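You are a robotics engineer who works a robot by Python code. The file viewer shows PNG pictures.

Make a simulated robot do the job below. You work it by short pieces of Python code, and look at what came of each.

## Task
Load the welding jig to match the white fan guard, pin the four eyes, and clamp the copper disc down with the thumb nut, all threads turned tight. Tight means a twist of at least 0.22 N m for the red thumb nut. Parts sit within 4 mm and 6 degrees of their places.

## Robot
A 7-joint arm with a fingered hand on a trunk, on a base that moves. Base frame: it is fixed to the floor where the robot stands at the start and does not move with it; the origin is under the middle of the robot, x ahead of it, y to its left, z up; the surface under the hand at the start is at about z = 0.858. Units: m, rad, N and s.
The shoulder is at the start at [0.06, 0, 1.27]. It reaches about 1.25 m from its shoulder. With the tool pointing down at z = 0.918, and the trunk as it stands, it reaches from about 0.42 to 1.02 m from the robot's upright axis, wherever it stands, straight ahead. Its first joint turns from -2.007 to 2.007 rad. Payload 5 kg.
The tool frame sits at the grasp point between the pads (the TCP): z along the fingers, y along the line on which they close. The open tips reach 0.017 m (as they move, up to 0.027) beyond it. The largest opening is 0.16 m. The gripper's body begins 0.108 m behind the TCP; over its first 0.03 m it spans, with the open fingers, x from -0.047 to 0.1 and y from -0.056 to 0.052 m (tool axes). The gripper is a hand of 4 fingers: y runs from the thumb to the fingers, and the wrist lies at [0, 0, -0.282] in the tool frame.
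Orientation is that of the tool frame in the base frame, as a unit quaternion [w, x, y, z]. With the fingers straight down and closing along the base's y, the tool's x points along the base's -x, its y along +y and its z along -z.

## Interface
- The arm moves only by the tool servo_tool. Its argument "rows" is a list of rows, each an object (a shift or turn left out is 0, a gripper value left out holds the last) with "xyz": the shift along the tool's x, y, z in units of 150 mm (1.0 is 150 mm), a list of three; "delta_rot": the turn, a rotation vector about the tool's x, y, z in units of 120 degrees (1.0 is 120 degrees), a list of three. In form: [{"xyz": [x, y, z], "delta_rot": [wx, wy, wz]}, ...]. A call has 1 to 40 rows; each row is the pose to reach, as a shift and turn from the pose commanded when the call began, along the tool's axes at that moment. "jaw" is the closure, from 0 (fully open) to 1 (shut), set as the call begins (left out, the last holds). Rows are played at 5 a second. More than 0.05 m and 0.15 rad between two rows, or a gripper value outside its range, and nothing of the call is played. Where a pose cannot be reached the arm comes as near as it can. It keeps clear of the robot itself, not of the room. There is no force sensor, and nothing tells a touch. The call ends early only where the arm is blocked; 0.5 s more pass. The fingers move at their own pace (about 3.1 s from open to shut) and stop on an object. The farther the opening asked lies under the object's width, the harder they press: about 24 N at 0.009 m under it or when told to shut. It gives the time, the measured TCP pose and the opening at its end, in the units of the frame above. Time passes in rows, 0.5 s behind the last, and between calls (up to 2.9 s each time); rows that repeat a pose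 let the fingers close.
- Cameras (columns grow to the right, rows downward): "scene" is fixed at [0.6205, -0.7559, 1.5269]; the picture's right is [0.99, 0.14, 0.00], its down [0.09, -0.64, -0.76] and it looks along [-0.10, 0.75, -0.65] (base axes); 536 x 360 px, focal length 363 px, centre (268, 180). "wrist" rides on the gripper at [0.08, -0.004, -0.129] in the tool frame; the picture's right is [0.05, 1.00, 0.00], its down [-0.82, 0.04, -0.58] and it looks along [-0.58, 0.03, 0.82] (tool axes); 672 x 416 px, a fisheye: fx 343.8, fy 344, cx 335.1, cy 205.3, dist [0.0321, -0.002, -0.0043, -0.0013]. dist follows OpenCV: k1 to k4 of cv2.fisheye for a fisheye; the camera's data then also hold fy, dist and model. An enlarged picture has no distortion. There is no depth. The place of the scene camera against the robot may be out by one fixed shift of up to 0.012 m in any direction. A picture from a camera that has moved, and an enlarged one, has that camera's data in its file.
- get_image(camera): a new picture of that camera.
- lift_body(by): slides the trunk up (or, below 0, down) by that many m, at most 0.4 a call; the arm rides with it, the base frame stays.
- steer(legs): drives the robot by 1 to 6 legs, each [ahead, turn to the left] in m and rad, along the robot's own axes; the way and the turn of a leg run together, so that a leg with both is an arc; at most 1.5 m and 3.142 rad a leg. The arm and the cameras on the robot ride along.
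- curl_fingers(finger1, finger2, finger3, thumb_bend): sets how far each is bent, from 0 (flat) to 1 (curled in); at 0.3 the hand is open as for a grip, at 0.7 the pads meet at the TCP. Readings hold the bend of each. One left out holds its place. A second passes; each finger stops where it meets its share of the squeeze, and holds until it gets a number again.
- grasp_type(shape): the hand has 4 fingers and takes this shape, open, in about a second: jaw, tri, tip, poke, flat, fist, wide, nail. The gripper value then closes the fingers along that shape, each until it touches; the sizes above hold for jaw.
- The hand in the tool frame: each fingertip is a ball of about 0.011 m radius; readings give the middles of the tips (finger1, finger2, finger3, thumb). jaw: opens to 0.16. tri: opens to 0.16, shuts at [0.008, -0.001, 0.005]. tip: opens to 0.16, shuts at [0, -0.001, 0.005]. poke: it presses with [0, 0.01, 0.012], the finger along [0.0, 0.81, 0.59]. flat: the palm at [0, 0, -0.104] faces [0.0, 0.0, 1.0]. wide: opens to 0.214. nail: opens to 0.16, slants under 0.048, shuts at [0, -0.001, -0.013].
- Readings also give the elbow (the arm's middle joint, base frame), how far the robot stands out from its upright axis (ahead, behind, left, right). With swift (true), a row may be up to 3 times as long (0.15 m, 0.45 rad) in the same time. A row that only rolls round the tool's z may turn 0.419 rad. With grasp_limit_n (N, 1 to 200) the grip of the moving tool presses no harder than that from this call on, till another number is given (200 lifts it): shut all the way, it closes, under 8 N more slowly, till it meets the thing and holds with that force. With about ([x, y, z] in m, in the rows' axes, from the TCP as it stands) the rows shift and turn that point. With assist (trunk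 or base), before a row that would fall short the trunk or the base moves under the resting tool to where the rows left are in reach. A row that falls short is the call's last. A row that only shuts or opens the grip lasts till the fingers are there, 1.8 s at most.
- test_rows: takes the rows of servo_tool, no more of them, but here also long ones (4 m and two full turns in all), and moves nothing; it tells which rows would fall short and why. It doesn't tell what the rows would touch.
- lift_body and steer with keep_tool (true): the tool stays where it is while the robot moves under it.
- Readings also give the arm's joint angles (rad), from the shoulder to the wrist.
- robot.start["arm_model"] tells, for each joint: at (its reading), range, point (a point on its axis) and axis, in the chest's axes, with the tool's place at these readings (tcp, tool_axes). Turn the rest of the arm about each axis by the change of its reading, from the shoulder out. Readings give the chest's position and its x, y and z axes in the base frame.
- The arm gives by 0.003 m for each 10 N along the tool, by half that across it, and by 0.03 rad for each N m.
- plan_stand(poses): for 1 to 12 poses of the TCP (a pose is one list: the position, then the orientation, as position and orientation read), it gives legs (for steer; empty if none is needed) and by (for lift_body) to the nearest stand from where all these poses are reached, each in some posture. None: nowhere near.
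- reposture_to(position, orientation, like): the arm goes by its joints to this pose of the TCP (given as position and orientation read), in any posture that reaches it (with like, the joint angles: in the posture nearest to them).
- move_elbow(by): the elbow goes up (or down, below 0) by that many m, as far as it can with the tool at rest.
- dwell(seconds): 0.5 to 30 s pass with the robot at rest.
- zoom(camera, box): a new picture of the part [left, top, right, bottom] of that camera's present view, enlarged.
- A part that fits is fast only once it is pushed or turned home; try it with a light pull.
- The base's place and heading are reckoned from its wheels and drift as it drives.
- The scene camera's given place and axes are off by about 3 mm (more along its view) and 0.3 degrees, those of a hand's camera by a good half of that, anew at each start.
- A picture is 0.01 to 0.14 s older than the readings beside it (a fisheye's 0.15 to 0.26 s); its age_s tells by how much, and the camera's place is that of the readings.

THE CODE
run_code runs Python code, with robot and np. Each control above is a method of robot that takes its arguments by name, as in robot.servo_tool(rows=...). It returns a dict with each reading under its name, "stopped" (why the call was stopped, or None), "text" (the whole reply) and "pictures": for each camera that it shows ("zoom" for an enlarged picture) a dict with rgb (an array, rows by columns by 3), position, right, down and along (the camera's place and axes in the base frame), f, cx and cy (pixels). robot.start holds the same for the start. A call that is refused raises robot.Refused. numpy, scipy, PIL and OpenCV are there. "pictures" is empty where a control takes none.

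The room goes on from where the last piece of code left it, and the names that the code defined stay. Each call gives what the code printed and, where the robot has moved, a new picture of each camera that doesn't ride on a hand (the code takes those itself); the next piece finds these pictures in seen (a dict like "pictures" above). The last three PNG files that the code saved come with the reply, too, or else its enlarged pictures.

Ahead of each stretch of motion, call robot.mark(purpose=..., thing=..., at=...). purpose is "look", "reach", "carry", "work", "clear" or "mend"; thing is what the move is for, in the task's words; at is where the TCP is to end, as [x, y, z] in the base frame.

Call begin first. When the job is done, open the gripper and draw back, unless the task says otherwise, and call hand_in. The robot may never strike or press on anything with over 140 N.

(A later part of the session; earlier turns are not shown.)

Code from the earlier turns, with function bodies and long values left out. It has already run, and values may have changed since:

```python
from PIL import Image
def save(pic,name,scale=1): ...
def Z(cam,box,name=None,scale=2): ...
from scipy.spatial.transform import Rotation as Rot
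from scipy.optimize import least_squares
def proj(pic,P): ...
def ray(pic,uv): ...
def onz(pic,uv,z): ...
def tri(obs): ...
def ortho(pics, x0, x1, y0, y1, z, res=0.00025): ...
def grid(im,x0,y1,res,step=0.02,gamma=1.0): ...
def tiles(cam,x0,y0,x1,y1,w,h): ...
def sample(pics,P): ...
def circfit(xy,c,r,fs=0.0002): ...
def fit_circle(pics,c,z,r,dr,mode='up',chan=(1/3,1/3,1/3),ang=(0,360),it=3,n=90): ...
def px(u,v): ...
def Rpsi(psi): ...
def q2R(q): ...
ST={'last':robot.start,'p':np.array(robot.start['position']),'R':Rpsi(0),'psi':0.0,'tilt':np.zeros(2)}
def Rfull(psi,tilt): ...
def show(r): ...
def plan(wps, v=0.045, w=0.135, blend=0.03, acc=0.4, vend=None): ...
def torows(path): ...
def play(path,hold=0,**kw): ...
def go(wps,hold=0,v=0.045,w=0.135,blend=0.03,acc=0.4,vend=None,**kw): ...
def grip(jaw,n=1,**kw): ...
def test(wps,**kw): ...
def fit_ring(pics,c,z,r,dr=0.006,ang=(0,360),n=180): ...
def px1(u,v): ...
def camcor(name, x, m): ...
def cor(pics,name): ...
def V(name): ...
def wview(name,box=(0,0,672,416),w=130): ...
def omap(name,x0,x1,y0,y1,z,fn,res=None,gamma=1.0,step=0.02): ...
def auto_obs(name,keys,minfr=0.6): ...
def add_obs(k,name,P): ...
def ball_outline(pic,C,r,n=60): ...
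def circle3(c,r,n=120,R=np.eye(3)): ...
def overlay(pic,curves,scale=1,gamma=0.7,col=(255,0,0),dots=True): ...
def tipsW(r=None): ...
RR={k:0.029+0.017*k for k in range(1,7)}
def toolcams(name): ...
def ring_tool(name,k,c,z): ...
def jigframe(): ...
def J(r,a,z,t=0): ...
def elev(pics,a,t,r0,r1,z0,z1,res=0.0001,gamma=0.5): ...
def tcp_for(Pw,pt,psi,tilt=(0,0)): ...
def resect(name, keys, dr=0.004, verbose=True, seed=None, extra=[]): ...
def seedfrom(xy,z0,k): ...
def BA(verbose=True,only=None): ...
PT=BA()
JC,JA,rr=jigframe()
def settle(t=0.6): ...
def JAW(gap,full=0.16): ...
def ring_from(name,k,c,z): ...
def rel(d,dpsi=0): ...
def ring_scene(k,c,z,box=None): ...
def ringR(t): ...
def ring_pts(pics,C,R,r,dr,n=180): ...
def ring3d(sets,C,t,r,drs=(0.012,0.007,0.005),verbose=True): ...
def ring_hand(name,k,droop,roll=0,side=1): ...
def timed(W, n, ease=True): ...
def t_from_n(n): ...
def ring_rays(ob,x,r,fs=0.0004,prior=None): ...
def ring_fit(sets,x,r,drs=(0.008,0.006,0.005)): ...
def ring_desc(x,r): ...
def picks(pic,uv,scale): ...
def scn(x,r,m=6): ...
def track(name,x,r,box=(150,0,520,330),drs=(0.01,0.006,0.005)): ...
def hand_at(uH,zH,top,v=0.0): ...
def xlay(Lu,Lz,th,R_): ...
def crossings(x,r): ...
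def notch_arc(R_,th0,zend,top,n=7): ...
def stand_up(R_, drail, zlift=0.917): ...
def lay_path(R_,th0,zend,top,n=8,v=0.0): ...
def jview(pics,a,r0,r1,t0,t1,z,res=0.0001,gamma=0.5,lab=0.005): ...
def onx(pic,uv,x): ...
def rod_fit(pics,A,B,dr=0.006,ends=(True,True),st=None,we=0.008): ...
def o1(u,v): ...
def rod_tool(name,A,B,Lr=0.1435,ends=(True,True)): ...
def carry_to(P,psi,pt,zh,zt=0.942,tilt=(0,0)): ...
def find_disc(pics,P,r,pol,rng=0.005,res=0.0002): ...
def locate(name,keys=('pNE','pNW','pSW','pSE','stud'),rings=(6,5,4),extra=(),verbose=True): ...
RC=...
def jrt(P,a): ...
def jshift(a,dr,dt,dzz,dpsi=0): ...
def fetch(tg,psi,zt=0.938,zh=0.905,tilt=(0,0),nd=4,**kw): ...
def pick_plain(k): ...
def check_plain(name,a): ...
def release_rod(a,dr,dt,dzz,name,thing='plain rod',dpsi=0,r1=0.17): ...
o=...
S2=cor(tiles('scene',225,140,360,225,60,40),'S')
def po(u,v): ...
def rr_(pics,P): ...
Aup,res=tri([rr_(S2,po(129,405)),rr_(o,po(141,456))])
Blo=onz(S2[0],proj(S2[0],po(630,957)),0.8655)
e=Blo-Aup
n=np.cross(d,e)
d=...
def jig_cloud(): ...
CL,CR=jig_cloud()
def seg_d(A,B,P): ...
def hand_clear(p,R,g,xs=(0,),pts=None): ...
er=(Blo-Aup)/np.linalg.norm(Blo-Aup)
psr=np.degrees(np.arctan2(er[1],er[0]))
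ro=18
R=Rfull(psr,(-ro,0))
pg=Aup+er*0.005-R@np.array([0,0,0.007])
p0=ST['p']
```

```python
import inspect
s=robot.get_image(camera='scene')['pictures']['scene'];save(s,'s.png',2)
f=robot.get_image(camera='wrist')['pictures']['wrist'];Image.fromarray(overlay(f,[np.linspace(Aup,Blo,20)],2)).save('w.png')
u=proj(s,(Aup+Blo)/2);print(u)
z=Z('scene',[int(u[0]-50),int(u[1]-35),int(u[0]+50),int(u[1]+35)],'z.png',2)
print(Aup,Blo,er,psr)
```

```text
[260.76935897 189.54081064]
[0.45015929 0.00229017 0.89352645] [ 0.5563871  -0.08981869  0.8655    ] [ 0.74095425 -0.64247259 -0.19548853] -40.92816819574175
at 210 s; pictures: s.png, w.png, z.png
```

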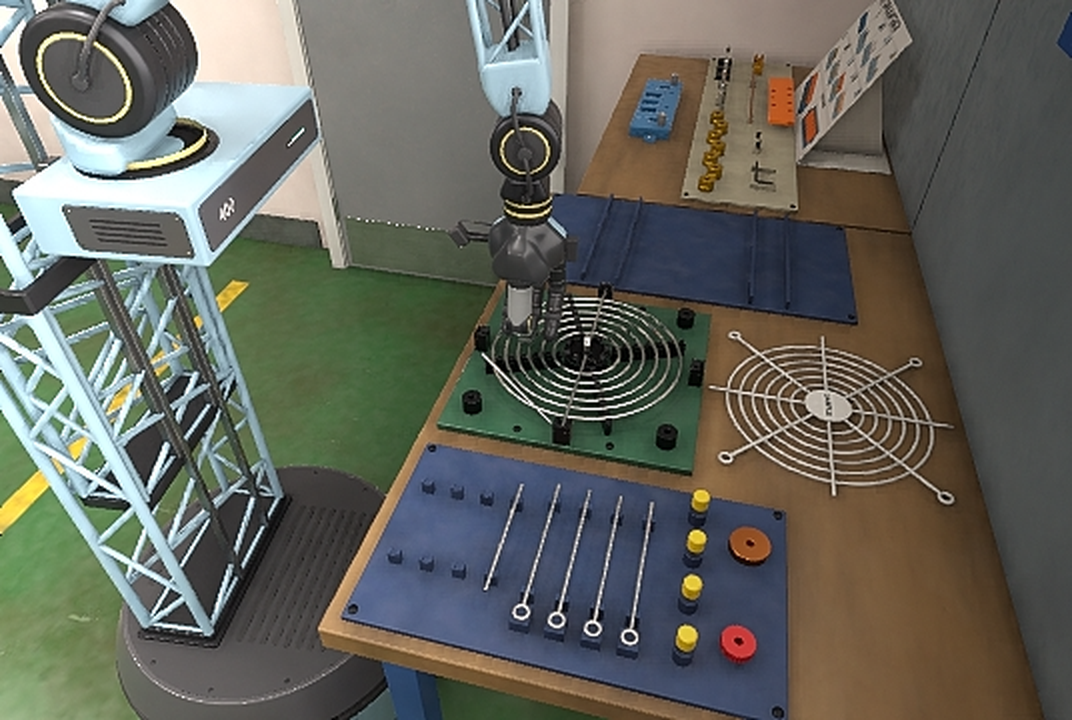

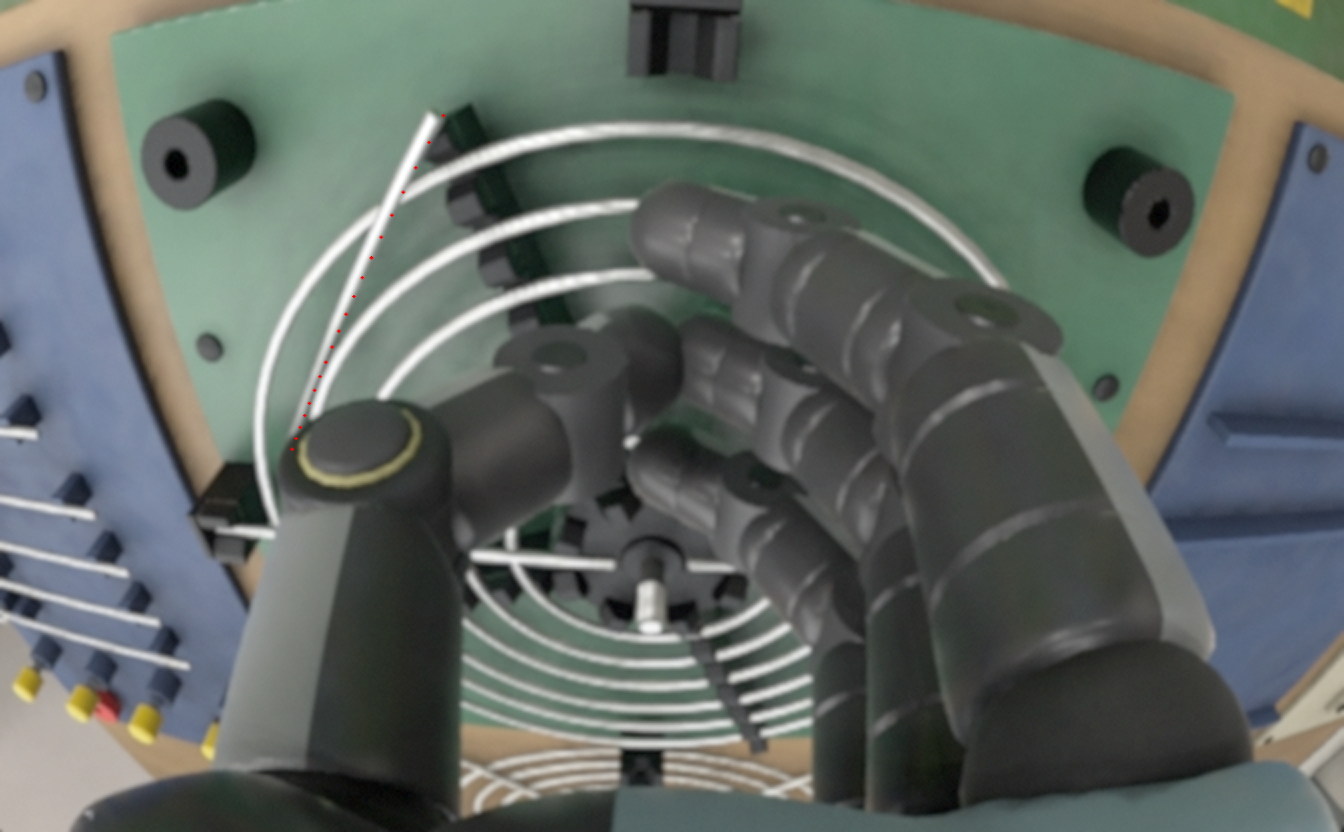

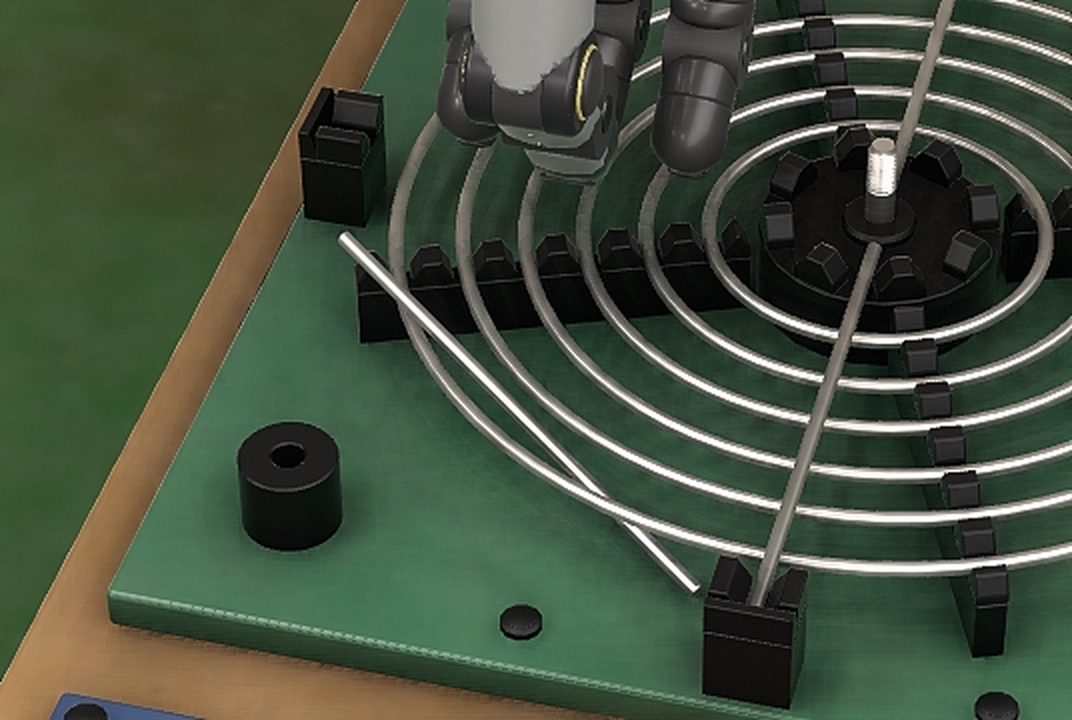

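```python
def pt_of(R,psi0=0):
    s=least_squares(lambda x:Rot.from_matrix(Rfull(x[0],x[1:]).T@R).as_rotvec(),[psi0,0,0]);return s.x
def Rrp(psi,pi,ro): return Rpsi(psi)@Rot.from_euler('YX',[pi,-ro],degrees=True).as_matrix()
def pose(Pw,pt,R,psi0):
    a=pt_of(R,psi0);return (*(np.asarray(Pw)-R@np.asarray(pt)),*a)
for ro in (10,15,20,25,30,40):
    for zt in (0.005,0.0065):
        row=[]
        for s_ in (0.003,0.005,0.007):
            R=Rrp(psr,11.3,ro);p=Aup+er*s_-R@np.array([0,-0.001,zt])
            row.append((hand_clear(p,R,0.010).tolist(),hand_clear(p,R,0.003).tolist()))
        print(ro,zt,row)
for ro,pi in ((20,11.3),(20,20),(25,20)):
    R=Rrp(psr,pi,ro);a=pose(Aup+er*0.004,(0,-0.001,0.006),R,psr);R2=Rrp(psr,pi,0);b=pose(Aup-er*0.025,(0,-0.001,0.006),R,psr);c=pose(Aup-er*0.095,(0,-0.001,0.006),R2,psr)
    print(ro,pi,np.round(a,4));test([(*ST['p'][:2],0.95,ST['psi']),(a[0],a[1],0.95,*a[3:]),a,b,c])
```

```text
10 0.005 [([-0.9, 4.0], [-2.3, 1.7]), ([-1.8, 3.2], [-2.3, 0.6]), ([-3.5, 2.5], [-3.4, -0.2])]
10 0.0065 [([0.5, 4.8], [-0.9, 2.4]), ([-1.0, 4.0], [-1.3, 1.4]), ([-2.6, 3.4], [-2.5, 0.7])]
15 0.005 [([0.7, 3.4], [-0.8, 1.1]), ([-1.0, 2.5], [-1.4, 0.0]), ([-2.6, 1.8], [-2.7, -0.8])]
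15 0.0065 [([1.4, 4.1], [-0.2, 1.9]), ([-0.1, 3.3], [-0.7, 0.9]), ([-1.5, 2.6], [-1.6, 0.1])]
20 0.005 [([1.4, 2.7], [-0.3, 0.4]), ([-0.1, 1.8], [-0.8, -0.7]), ([-1.5, 1.0], [-1.9, -1.5])]
20 0.0065 [([2.3, 3.5], [0.4, 1.3]), ([0.8, 2.6], [-0.1, 0.3]), ([-0.4, 1.9], [-0.7, -0.5])]
25 0.005 [([2.3, 2.0], [0.3, -0.2]), ([0.8, 1.1], [-0.2, -1.3]), ([-0.4, 0.3], [-1.0, -2.2])]
25 0.0065 [([3.2, 2.8], [1.0, 0.7]), ([1.9, 1.9], [0.5, -0.4]), ([0.7, 1.2], [0.2, -1.2])]
30 0.005 [([3.2, 1.4], [0.9, -0.8]), ([1.9, 0.4], [0.4, -2.0]), ([0.7, -0.4], [-0.0, -2.9])]
30 0.0065 [([4.2, 2.2], [1.6, 0.1]), ([3.0, 1.2], [1.2, -1.0]), ([1.9, 0.4], [1.0, -1.9])]
40 0.005 [([5.1, 0.2], [2.0, -2.1]), ([4.1, -0.8], [1.6, -3.2]), ([3.1, -1.7], [1.5, -4.3])]
40 0.0065 [([5.7, 0.9], [2.8, -1.2]), ([5.2, -0.1], [2.4, -2.3]), ([4.3, -0.9], [2.2, -3.3])]
20 11.3 [  0.4533  -0.0019   0.8986 -42.9269 -19.7358  11.5303]
every row is in reach
fingertips at the last pose, as now bent (base frame): [[0.36, 0.084, 0.92], [0.387, 0.071, 0.912], [0.405, 0.046, 0.908], [0.377, 0.058, 0.916]]
20 20 [  0.4539  -0.0025   0.8984 -44.4898 -19.1679  20.3981]
every row is in reach
fingertips at the last pose, as now bent (base frame): [[0.361, 0.083, 0.924], [0.387, 0.071, 0.912], [0.404, 0.047, 0.903], [0.377, 0.058, 0.915]]
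25 20 [  0.4536  -0.0028   0.8983 -45.4054 -23.9504  20.6268]
every row is in reach
fingertips at the last pose, as now bent (base frame): [[0.361, 0.083, 0.924], [0.387, 0.071, 0.912], [0.404, 0.047, 0.903], [0.377, 0.058, 0.915]]
at 210 s; pictures: scene
```

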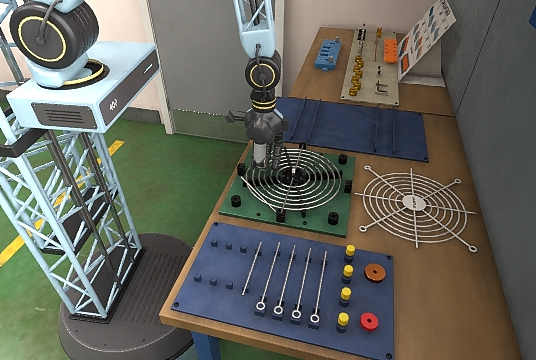

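```python
Rg=Rrp(psr,11.3,24);ptg=np.array([0,-0.001,0.0052]);G=pose(Aup+er*0.0038,ptg,Rg,psr)
Hv=(*(np.array(G[:3])-Rg[:,2]*0.010),*G[3:])
robot.mark(purpose='mend',thing='fallen plain rod',at=list(G[:3]))
go([(0.505,0.044,0.94,-10),(0.47,0.008,0.95,-36,-3,5)],blend=0.02)
r=robot.grasp_type(shape='tip');ST['last']=r;show(r)
path=timed([(0.458,-0.002,0.946,-41,-12,9),(0.4505,-0.009,0.928,*G[3:]),Hv],16,ease='cos')
play(path,jaw=JAW(0.010),grasp_limit_n=10)
settle(0.5)
f=wview('W43',w=110);save(f,'w.png',2)
```

```text
6 rows t 211.2 pos [0.4699, 0.0069, 0.9491] dpos mm [-0.1 -1.1 -0.9] drot deg [-0.12 -0.13  0.03] gap 0.0 stopped None
  tips [[0.0295, 0.0026, 0.0039], [-0.0004, 0.0103, 0.0061], [-0.0298, 0.003, 0.0037], [-0.0003, -0.0063, 0.0019]] bend [0.73, 0.7, 0.73, 0.7] 
  q [0.086, 0.543, 0.045, 2.416, 0.295, 0.234, -1.278] chest z 1.2687
t 212.1 pos [0.4697, 0.0064, 0.9493] dpos mm [-0.3 -1.6 -0.7] drot deg [-0.12 -0.13  0.03] gap 0.16 stopped None
  tips [[0.0303, 0.1198, -0.0107], [0.0001, 0.0846, 0.0096], [-0.0296, 0.1207, -0.0119], [0.0, -0.0854, 0.0076]] bend [0.06, 0.33, 0.05, 0.31] 
  q [0.087, 0.543, 0.045, 2.416, 0.295, 0.236, -1.279] chest z 1.2687
16 rows t 215.9 pos [0.4517, -0.0069, 0.9065] dpos mm [ 0.1 -0.9 -0.3] drot deg [-0.02 -0.2  -0.11] gap 0.0104 stopped None
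  tips [[0.0297, 0.1197, -0.0093], [0.0002, 0.0111, 0.004], [-0.0298, 0.1214, -0.0126], [-0.0002, -0.0171, 0.0044]] bend [0.05, 0.7, 0.04, 0.67] 
  q [0.935, 0.846, 0.628, 2.489, 0.457, -0.007, -1.74] chest z 1.2685
settled t 216.4 pos [0.4517, -0.007, 0.9066] dpos mm [ 0.1 -1.  -0.2] drot deg [-0.02 -0.2  -0.11] gap 0.0107 stopped None
  tips [[0.0299, 0.1241, -0.0136], [0.0, 0.0149, 0.0056], [-0.0297, 0.1241, -0.0141], [-0.0002, -0.0171, 0.0044]] bend [0.03, 0.68, 0.02, 0.67] 
  q [0.935, 0.846, 0.628, 2.489, 0.457, -0.007, -1.74] chest z 1.2685
W43 35 mount vs reading [ 0.0809 -0.0043 -0.1292] vs cmd [ 0.0806 -0.0051 -0.1291]
at 216 s; pictures: scene, w.png
```

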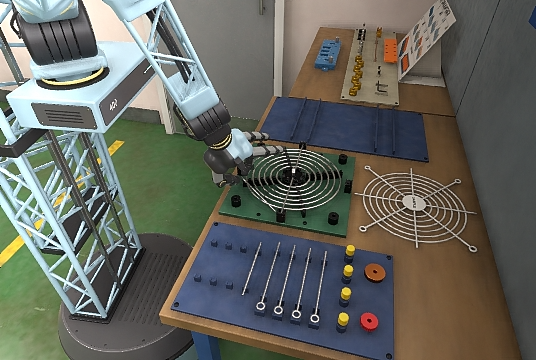

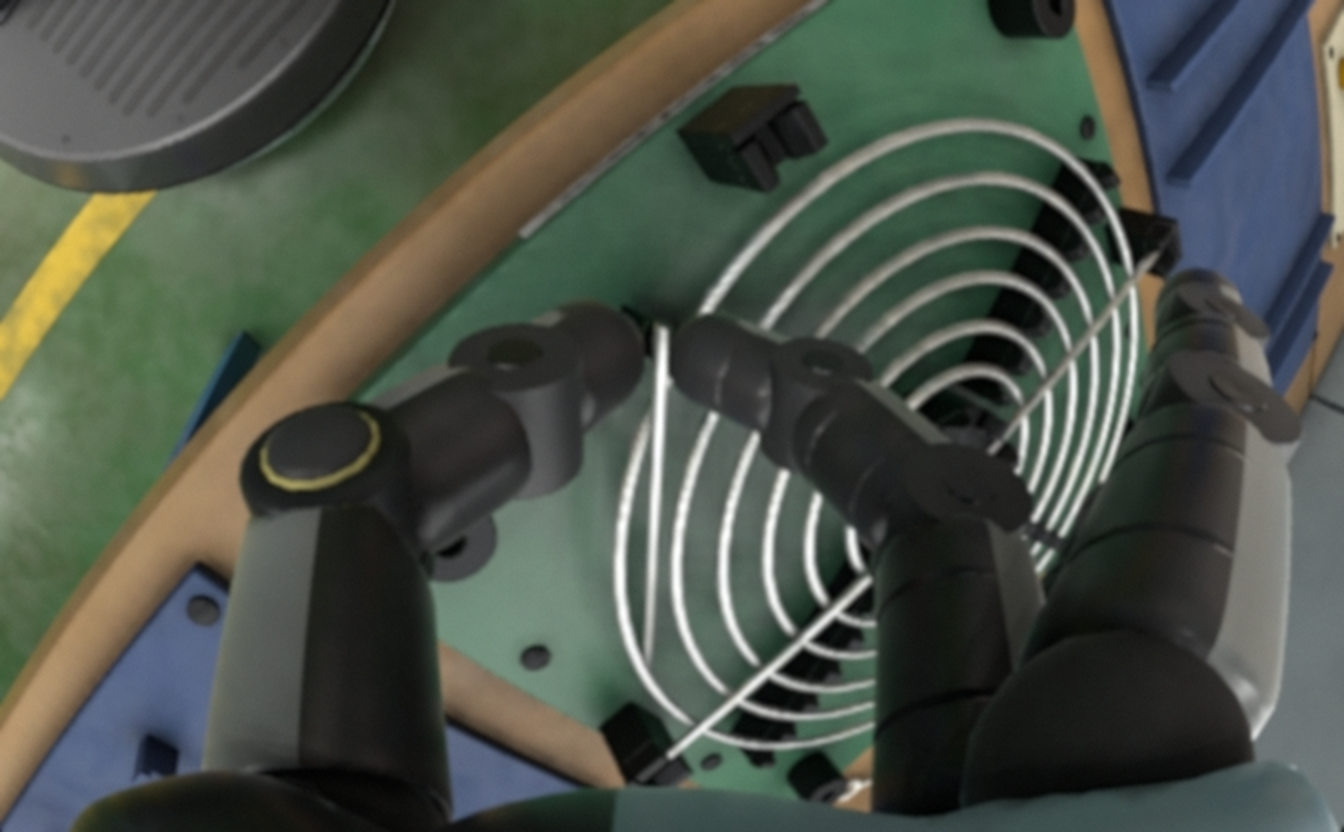

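```python
o,pw_,Rw=locate('W43')
print('Aup in tool',np.round(Rw.T@(Aup-pw_),4),'Blo',np.round(Rw.T@(Blo-pw_),4))
A,B,n=rod_fit(o,Aup,Aup+er*0.1,ends=(True,False));print(A,B,n, 'A-Aup',np.round((A-Aup)*1e3,2))
print('A in tool',np.round(Rw.T@(A-pw_),4),np.round(Rw.T@(B-pw_),4))
z=Z('wrist',[280,130,390,220]);zt=toolcams([z])[0]
tp=np.array(ST['last']['fingertips'])
im=overlay(zt,[ball_outline(zt,tp[1],0.011),ball_outline(zt,tp[3],0.013),(np.linspace(Aup,Aup+er*0.04,9)-pw_)@Rw],1.6);Image.fromarray(im).save('z1.png')
s=robot.get_image(camera='scene')['pictures']['scene'];u=proj(s,Aup)
zs=Z('scene',[int(u[0]-28),int(u[1]-22),int(u[0]+32),int(u[1]+18)]);zs=cor([zs],'S')[0]
tw=pw_+tp@Rw.T
Image.fromarray(overlay(zs,[ball_outline(zs,tw[1],0.011),ball_outline(zs,tw[3],0.013),np.linspace(Aup,Aup+er*0.04,9)],2)).save('z2.png')
```

```text
pNE no (array([-5. ,  0.9]), np.float64(4.35), np.float64(0.61), 0.18)
   pNW ok (array([1.3, 0.6]), np.float64(4.29), np.float64(1.0), 1.33)
   pSW ok (array([ 2.1, -0.5]), np.float64(4.41), np.float64(0.83), 0.88)
   pSE ok (array([ 1.4, -0.1]), np.float64(4.12), np.float64(0.74), 1.49)
   stud no (array([ 2.5, -4.1]), np.float64(2.61), np.float64(0.68), 0.33)
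  ring pts 208 res mm [0.4  0.23 1.15] tool minus cmd mm [-2.3  0.6 -1. ] rot [0.01 0.15 0.17]
Aup in tool [0.0019 0.0005 0.0144] Blo [-0.1414  0.001   0.0139]
rod_fit: too few 3
[0.45015929 0.00229017 0.89352645] [ 0.52425471 -0.06195709  0.8739776 ] 0 A-Aup [0. 0. 0.]
A in tool [0.0019 0.0005 0.0144] [-0.0981  0.0009  0.0141]
at 216 s; pictures: z1.png, z2.png
```

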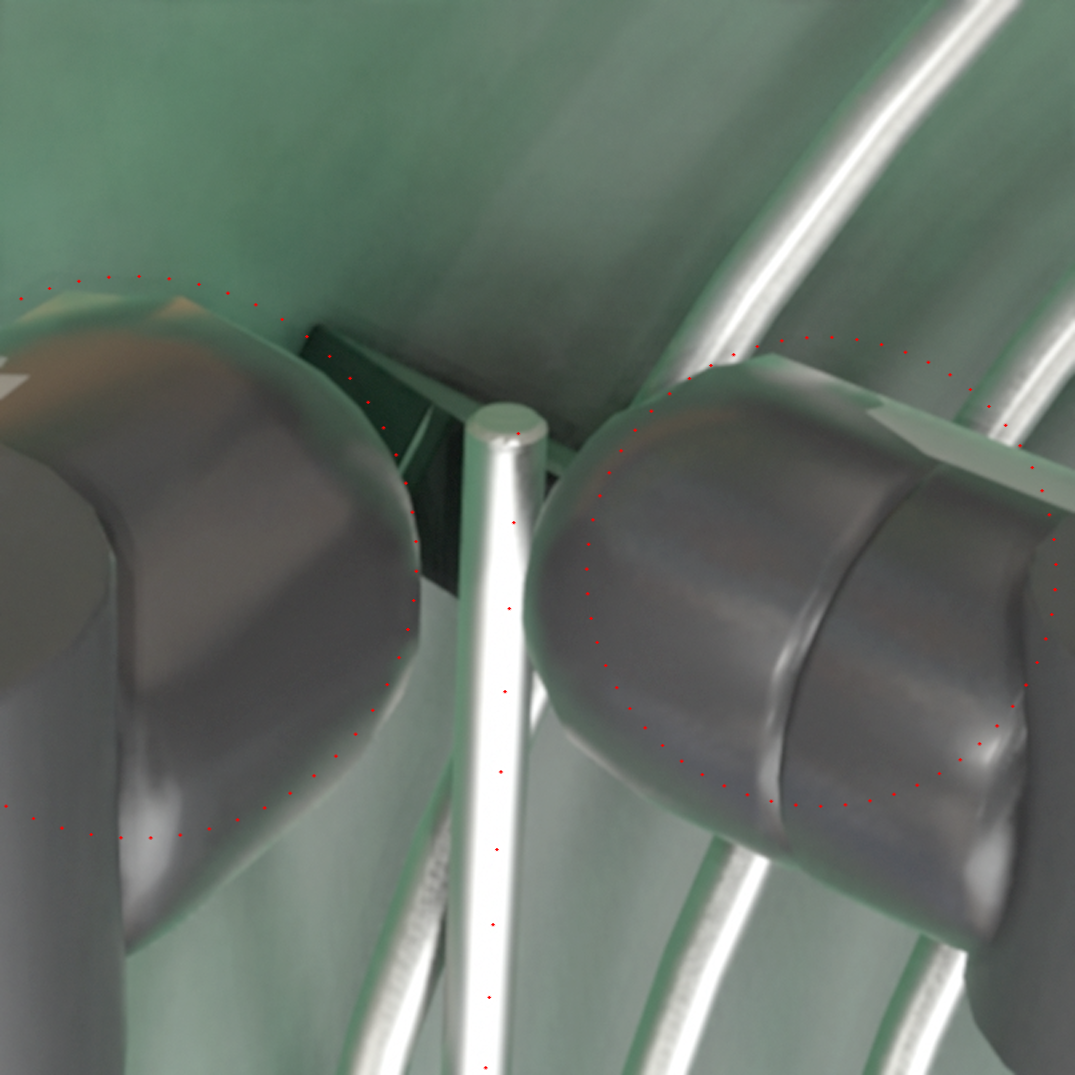

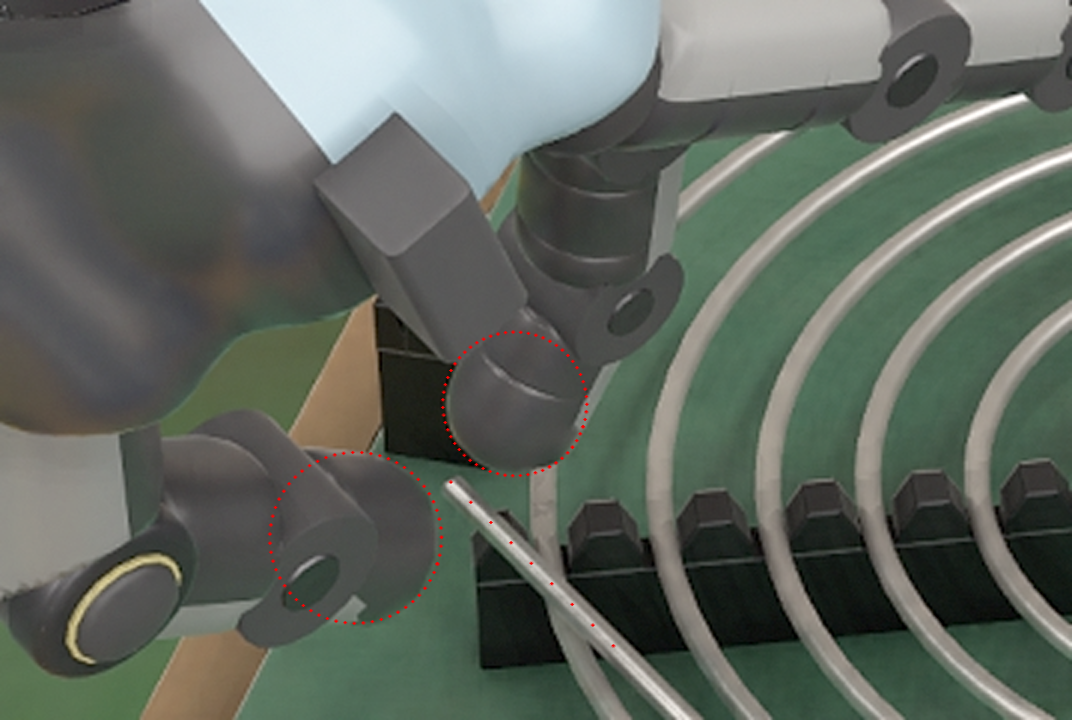

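```python
play(timed([rel((-0.0019,0,0.0090))],4,ease='cos'))
settle(0.5)
f=wview('W44',w=110)
o,pw_,Rw=locate('W44',verbose=False)
print('Aup in tool',np.round(Rw.T@(Aup-pw_),4))
def look_pinch(P,curves=(),pw=None,R=None):
    pw=pw_ if pw is None else pw;R=Rw if R is None else R
    z=Z('wrist',[280,130,390,220]);zt=toolcams([z])[0];tp=np.array(ST['last']['fingertips'])
    im=overlay(zt,[ball_outline(zt,tp[1],0.011),ball_outline(zt,tp[3],0.013)]+[(c-pw)@R for c in curves],1.4);Image.fromarray(im).save('z1.png')
    s=robot.get_image(camera='scene')['pictures']['scene'];u=proj(s,P)
    zs=Z('scene',[int(u[0]-28),int(u[1]-22),int(u[0]+32),int(u[1]+18)]);zs=cor([zs],'S')[0];tw=pw+tp@R.T
    Image.fromarray(overlay(zs,[ball_outline(zs,tw[1],0.011),ball_outline(zs,tw[3],0.013)]+list(curves),2)).save('z2.png');return zt,zs
zt,zs=look_pinch(Aup,[np.linspace(Aup,Aup+er*0.04,9)])
```

```text
4 rows t 217.6 pos [0.4551, -0.0035, 0.8989] dpos mm [ 0.9 -0.1  0.5] drot deg [-0.02 -0.2  -0.11] gap 0.0108 stopped None
  tips [[0.0296, 0.1251, -0.0142], [0.0, 0.0149, 0.0056], [-0.0297, 0.1241, -0.0141], [-0.0007, -0.0179, 0.004]] bend [0.01, 0.68, 0.02, 0.67] 
  q [0.925, 0.869, 0.625, 2.478, 0.454, -0.021, -1.738] chest z 1.2685
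settled t 218.1 pos [0.455, -0.0035, 0.899] dpos mm [ 0.8 -0.1  0.6] drot deg [-0.02 -0.2  -0.11] gap 0.0108 stopped None
  tips [[0.0296, 0.1251, -0.0142], [0.0, 0.0149, 0.0056], [-0.0297, 0.1241, -0.0141], [-0.0007, -0.0179, 0.004]] bend [0.01, 0.68, 0.02, 0.67] 
  q [0.925, 0.869, 0.625, 2.478, 0.454, -0.021, -1.738] chest z 1.2685
W44 35 mount vs reading [ 0.0816 -0.005  -0.1291] vs cmd [ 0.0815 -0.0045 -0.1293]
  ring pts 212 res mm [0.31 0.38] tool minus cmd mm [-1.8  0.7 -0.1] rot [0.03 0.13 0.21]
Aup in tool [ 0.0039 -0.0002  0.006 ]
at 218 s; pictures: scene, z1.png, z2.png
```

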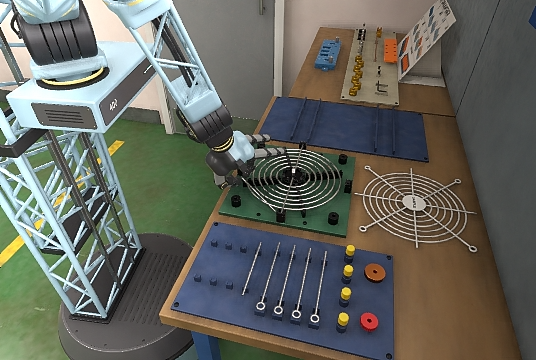

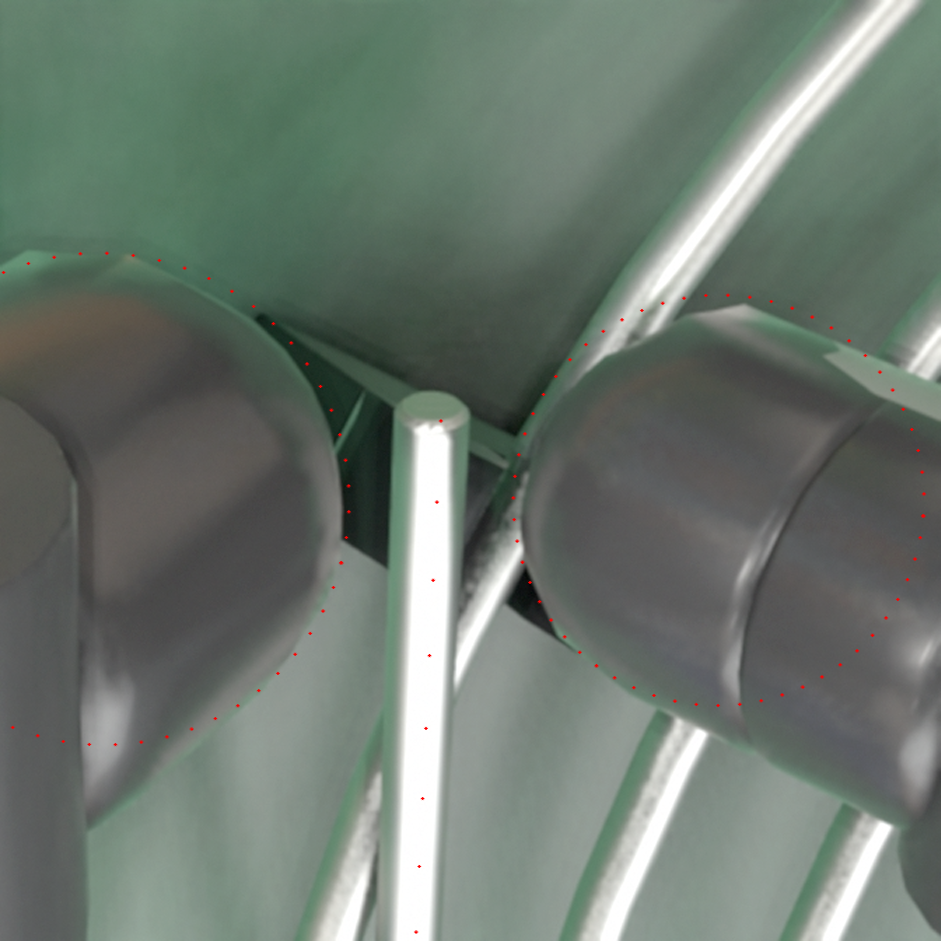

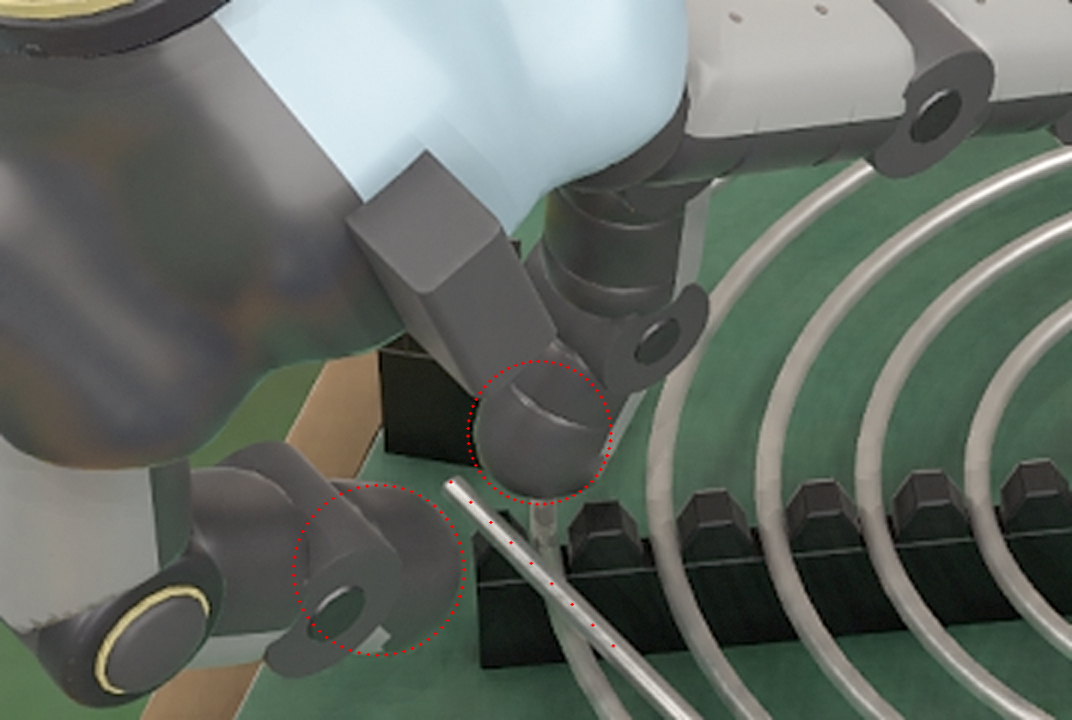

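```python
play(timed([rel((-0.0003,0,0.0012))],1))
grip(1.0,3,grasp_limit_n=5)
settle(0.6)
f=wview('W45',w=110)
o,pw_,Rw=locate('W45',verbose=False)
print('Aup in tool',np.round(Rw.T@(Aup-pw_),4))
zt,zs=look_pinch(Aup,[np.linspace(Aup,Aup+er*0.04,9)])
```

```text
1 rows t 218.7 pos [0.4557, -0.0031, 0.897] dpos mm [ 1.1 -0.1 -0.2] drot deg [-0.02 -0.2  -0.11] gap 0.0108 stopped None
  tips [[0.0296, 0.1251, -0.0142], [0.0, 0.0149, 0.0056], [-0.0297, 0.1241, -0.0141], [-0.0007, -0.0179, 0.004]] bend [0.01, 0.68, 0.02, 0.67] 
  q [0.922, 0.873, 0.623, 2.475, 0.454, -0.023, -1.738] chest z 1.2685
3 rows t 220.3 pos [0.4556, -0.0033, 0.8973] dpos mm [ 1.  -0.3  0.1] drot deg [-0.02 -0.2  -0.11] gap 0.0021 stopped None
  tips [[0.0306, 0.1117, -0.0037], [-0.001, 0.0112, 0.0066], [-0.0301, 0.1116, -0.0051], [0.0001, -0.0124, 0.0039]] bend [0.14, 0.7, 0.13, 0.7] 
  q [0.923, 0.873, 0.623, 2.477, 0.454, -0.023, -1.738] chest z 1.2685
settled t 220.9 pos [0.4557, -0.0033, 0.8973] dpos mm [ 1.1 -0.3  0.1] drot deg [-0.02 -0.2  -0.11] gap 0.0021 stopped None
  tips [[0.0304, 0.1103, -0.0042], [-0.001, 0.0112, 0.0066], [-0.0292, 0.1106, -0.0037], [0.0001, -0.0124, 0.0039]] bend [0.14, 0.7, 0.14, 0.7] 
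  q [0.923, 0.873, 0.623, 2.477, 0.454, -0.023, -1.738] chest z 1.2685
W45 35 mount vs reading [ 0.0799 -0.0052 -0.1299] vs cmd [ 0.0794 -0.0048 -0.1296]
  ring pts 200 res mm [0.12] tool minus cmd mm [-1.2  0.7 -0.8] rot [-0.09  0.04  0.27]
Aup in tool [ 0.0047 -0.0004  0.0042]
at 221 s; pictures: scene, z1.png, z2.png
```

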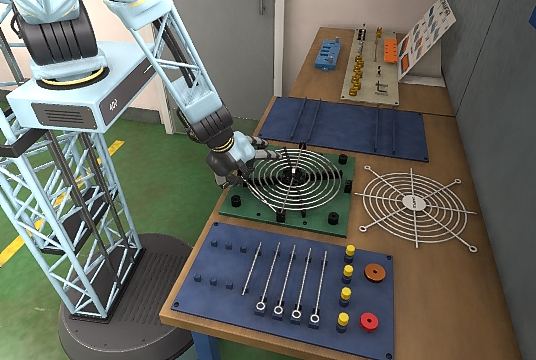

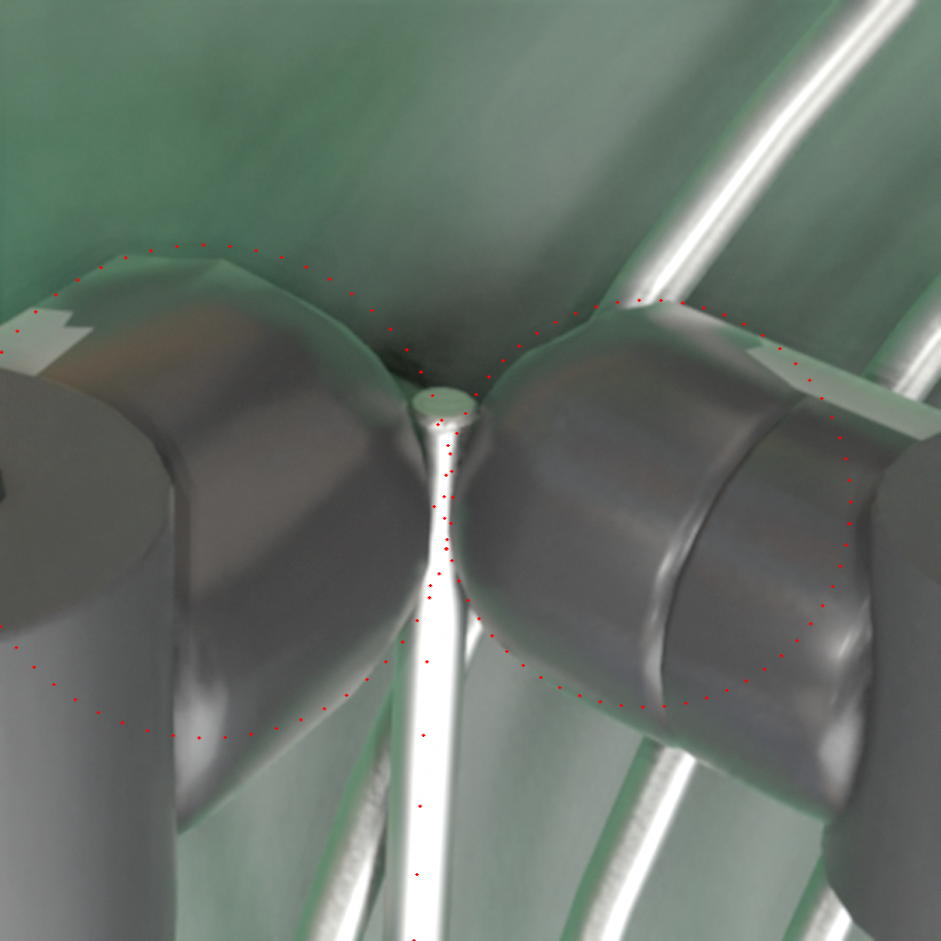

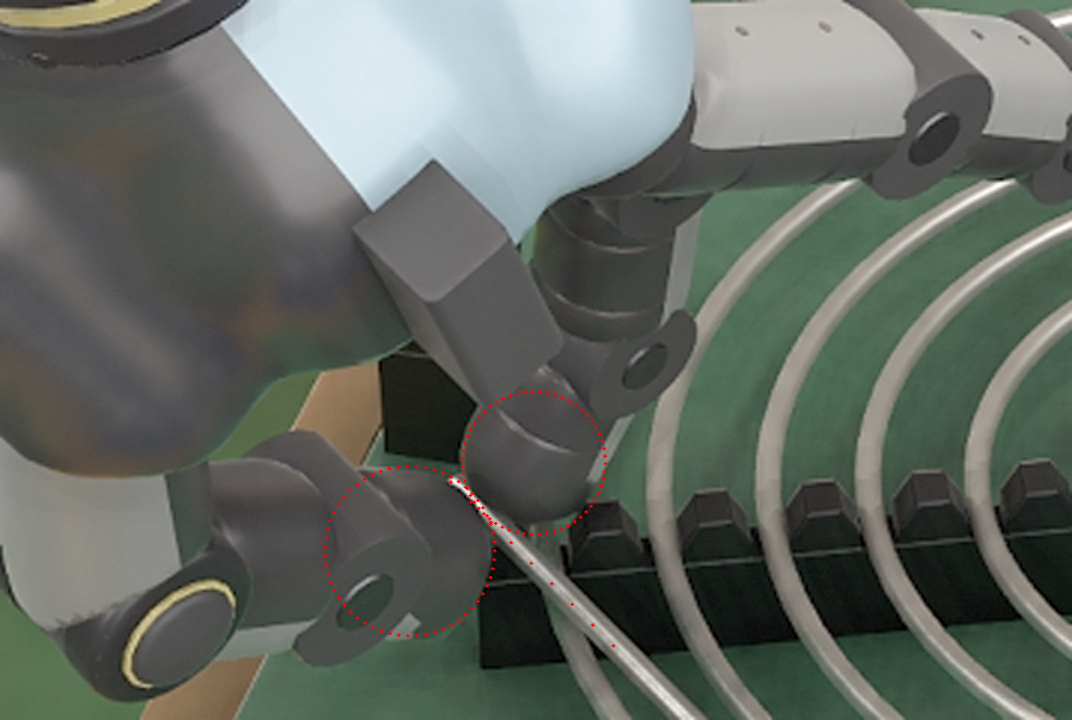

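```python
for d in (0.01,0.02,0.03,0.04,0.05,0.06,0.07,0.08): print(d,hand_clear(pw_+Rw@np.array([d,0,0]),Rw,0.0),end='; ')
print()
def rod_end_px():
    z=Z('wrist',[280,130,390,220]);return z
z0=rod_end_px()
robot.mark(purpose='mend',thing='fallen plain rod',at=list(rel((0.04,0,0))[:3]))
play(timed([rel((0.04,0,-0.0005))],6,ease='cos'))
settle(0.5)
f=wview('W46',w=110);save(f,'w.png',1.5)
o,pw_,Rw=locate('W46',verbose=False)
L=pw_+np.linspace((0.0055,0,0.0045),(-0.138,0,0.0045),15)@Rw.T
z1=rod_end_px();Image.fromarray(np.hstack([z0['rgb'],z1['rgb']])).save('z1.png')
s=robot.get_image(camera='scene')['pictures']['scene'];u=proj(s,L[6])
zs=Z('scene',[int(u[0]-50),int(u[1]-35),int(u[0]+50),int(u[1]+35)]);zs=cor([zs],'S')[0]
Image.fromarray(overlay(zs,[L],2)).save('z2.png')
```

```text
0.01 [1.9 3.7]; 0.02 [ 7.7 11. ]; 0.03 [ 7.4 19.7]; 0.04 [ 2.1 17.8]; 0.05 [ 1.2 17.2]; 0.06 [ 7.5 19.8]; 0.07 [15.4 24.9]; 0.08 [23.2 31.8]; 
6 rows t 222.6 pos [0.4242, 0.0218, 0.906] dpos mm [-0.7 -0.6  0.5] drot deg [-0.11 -0.11  0.17] gap 0.0022 stopped None
  tips [[0.0304, 0.1103, -0.0042], [-0.001, 0.0112, 0.0066], [-0.0292, 0.1106, -0.0037], [0.0001, -0.0124, 0.0039]] bend [0.14, 0.7, 0.14, 0.7] 
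  q [0.951, 0.887, 0.684, 2.56, 0.515, -0.117, -1.778] chest z 1.269
settled t 223.1 pos [0.4245, 0.0219, 0.9052] dpos mm [-0.4 -0.5 -0.3] drot deg [ 0.02 -0.13  0.02] gap 0.0022 stopped None
  tips [[0.0304, 0.1103, -0.0042], [-0.001, 0.0112, 0.0066], [-0.0292, 0.1106, -0.0037], [0.0001, -0.0124, 0.0039]] bend [0.14, 0.7, 0.14, 0.7] 
  q [0.951, 0.887, 0.684, 2.559, 0.513, -0.115, -1.778] chest z 1.269
W46 35 mount vs reading [ 0.0811 -0.0032 -0.1288] vs cmd [ 0.0813 -0.0038 -0.1286]
  ring pts 174 res mm [0.13] tool minus cmd mm [-1.2  1.1 -1.1] rot [-0.04 -0.08  0.34]
at 223 s; pictures: scene, w.png, z1.png, z2.png
```

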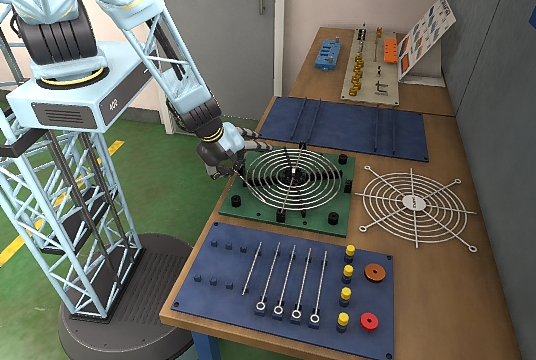

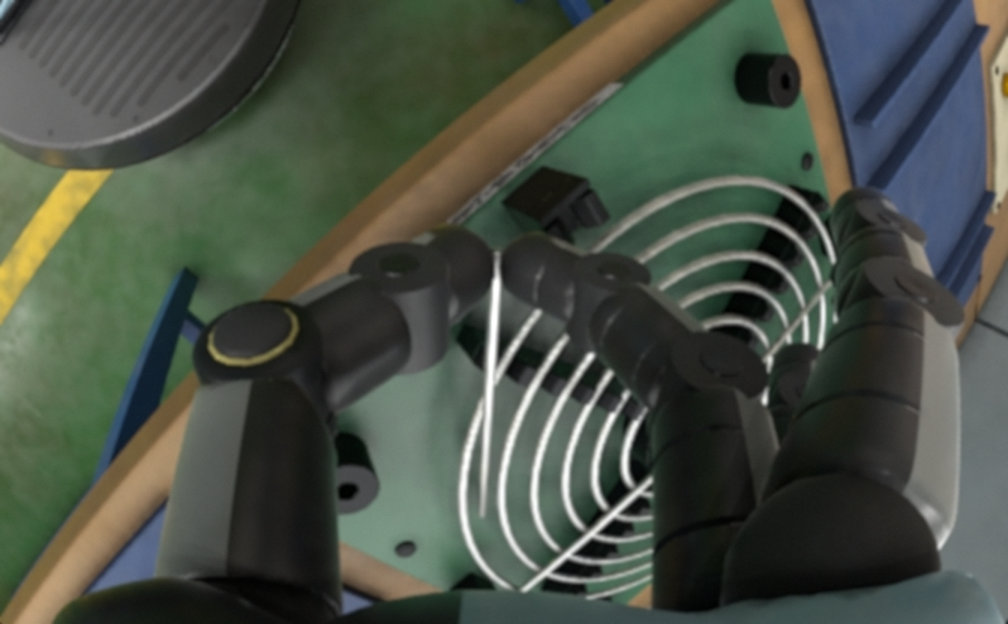

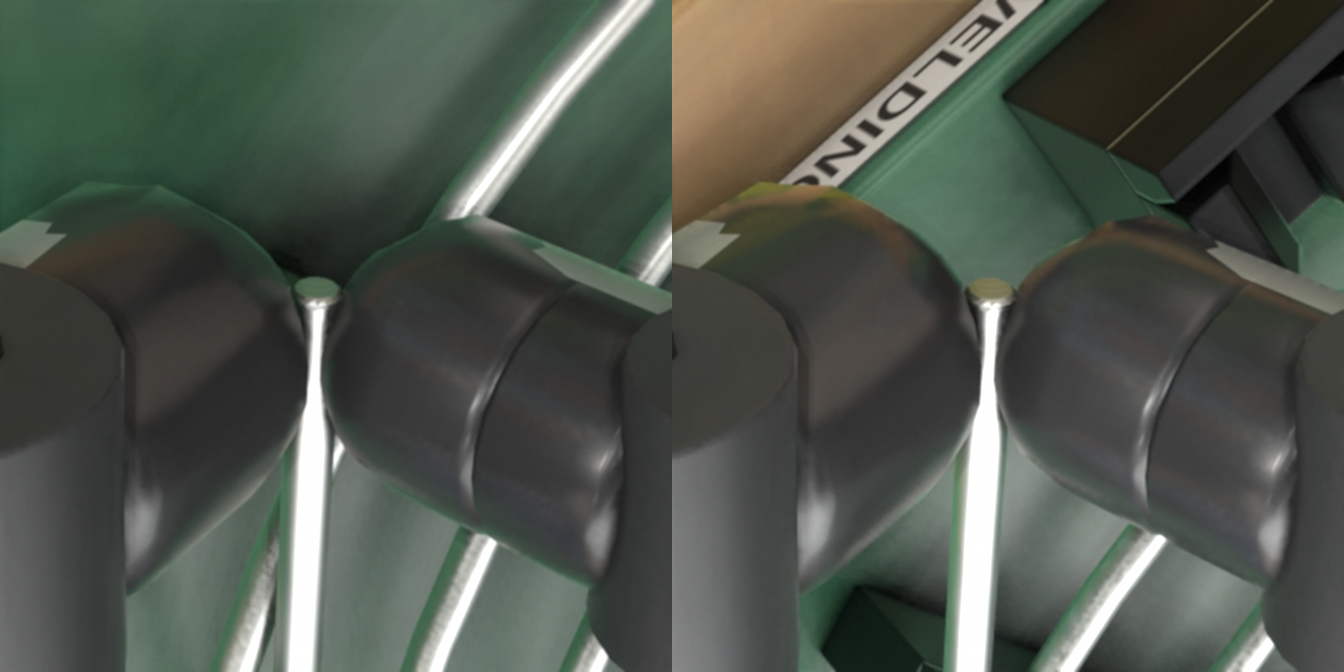

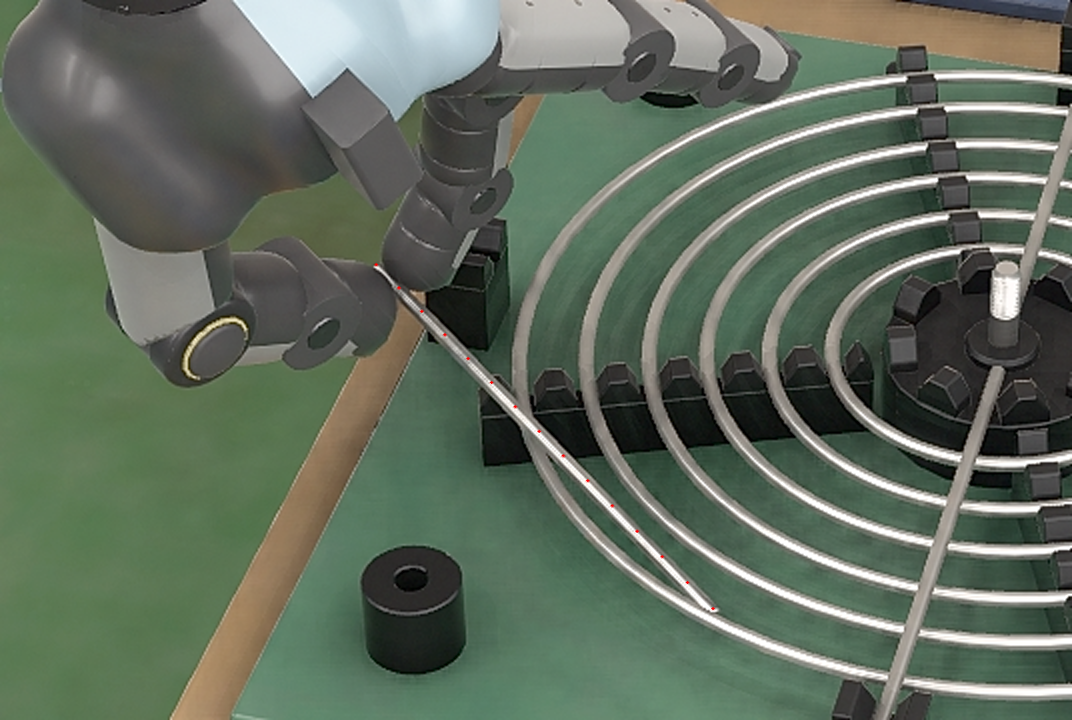

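```python
ptr=np.array([0,0,0.0045]);P0=ST['p']+ST['R']@ptr
R1=Rrp(psr,11.3,12);R2=Rrp(psr,9,0)
W=[pose(P0+[0,0,0.009],ptr,R1,psr),pose(P0+[0.002,-0.0017,0.032],ptr,R2,psr)]
path=timed(W,8,ease='cos');print(robot.test_rows(rows=torows(path))['text'])
robot.mark(purpose='mend',thing='fallen plain rod',at=list(W[-1][:3]))
play(path)
settle(0.5)
s=robot.get_image(camera='scene')['pictures']['scene']
L=ST['p']+np.array([-0.0012,0.001,-0.001])+np.linspace((0.0055,0,0.0045),(-0.138,0,0.0045),15)@ST['R'].T;u=proj(s,L[7])
zs=Z('scene',[int(u[0]-50),int(u[1]-35),int(u[0]+50),int(u[1]+35)]);zs=cor([zs],'S')[0]
Image.fromarray(overlay(zs,[L],2)).save('z2.png')
f=robot.get_image(camera='wrist')['pictures']['wrist'];save(f,'w.png',1.5)
z1=rod_end_px();Image.fromarray(np.hstack([z0['rgb'],z1['rgb']])).save('z1.png')
```

```text
every row is in reach
fingertips at the last pose, as now bent (base frame): [[0.478, 0.124, 0.946], [0.434, 0.031, 0.932], [0.523, 0.086, 0.937], [0.419, 0.012, 0.934]]
8 rows t 225.6 pos [0.4291, 0.0213, 0.9367] dpos mm [ 1.1 -0.9 -1.2] drot deg [-0.37  0.19  0.02] gap 0.0008 stopped None
  tips [[0.0308, 0.1087, -0.0015], [-0.001, 0.0112, 0.0066], [-0.0303, 0.1086, -0.0014], [0.0001, -0.0124, 0.0039]] bend [0.16, 0.7, 0.16, 0.7] 
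  q [0.007, 0.565, -0.017, 2.457, 0.457, 0.264, -1.326] chest z 1.2681
settled t 226.2 pos [0.4291, 0.0212, 0.9367] dpos mm [ 1.1 -1.  -1.2] drot deg [-0.37  0.19  0.02] gap 0.0008 stopped None
  tips [[0.031, 0.1117, -0.0042], [-0.001, 0.0112, 0.0066], [-0.031, 0.1112, -0.0033], [0.0001, -0.0124, 0.0039]] bend [0.14, 0.7, 0.14, 0.7] 
  q [0.005, 0.565, -0.017, 2.457, 0.456, 0.264, -1.326] chest z 1.2681
at 226 s; pictures: scene, z2.png, w.png, z1.png
```

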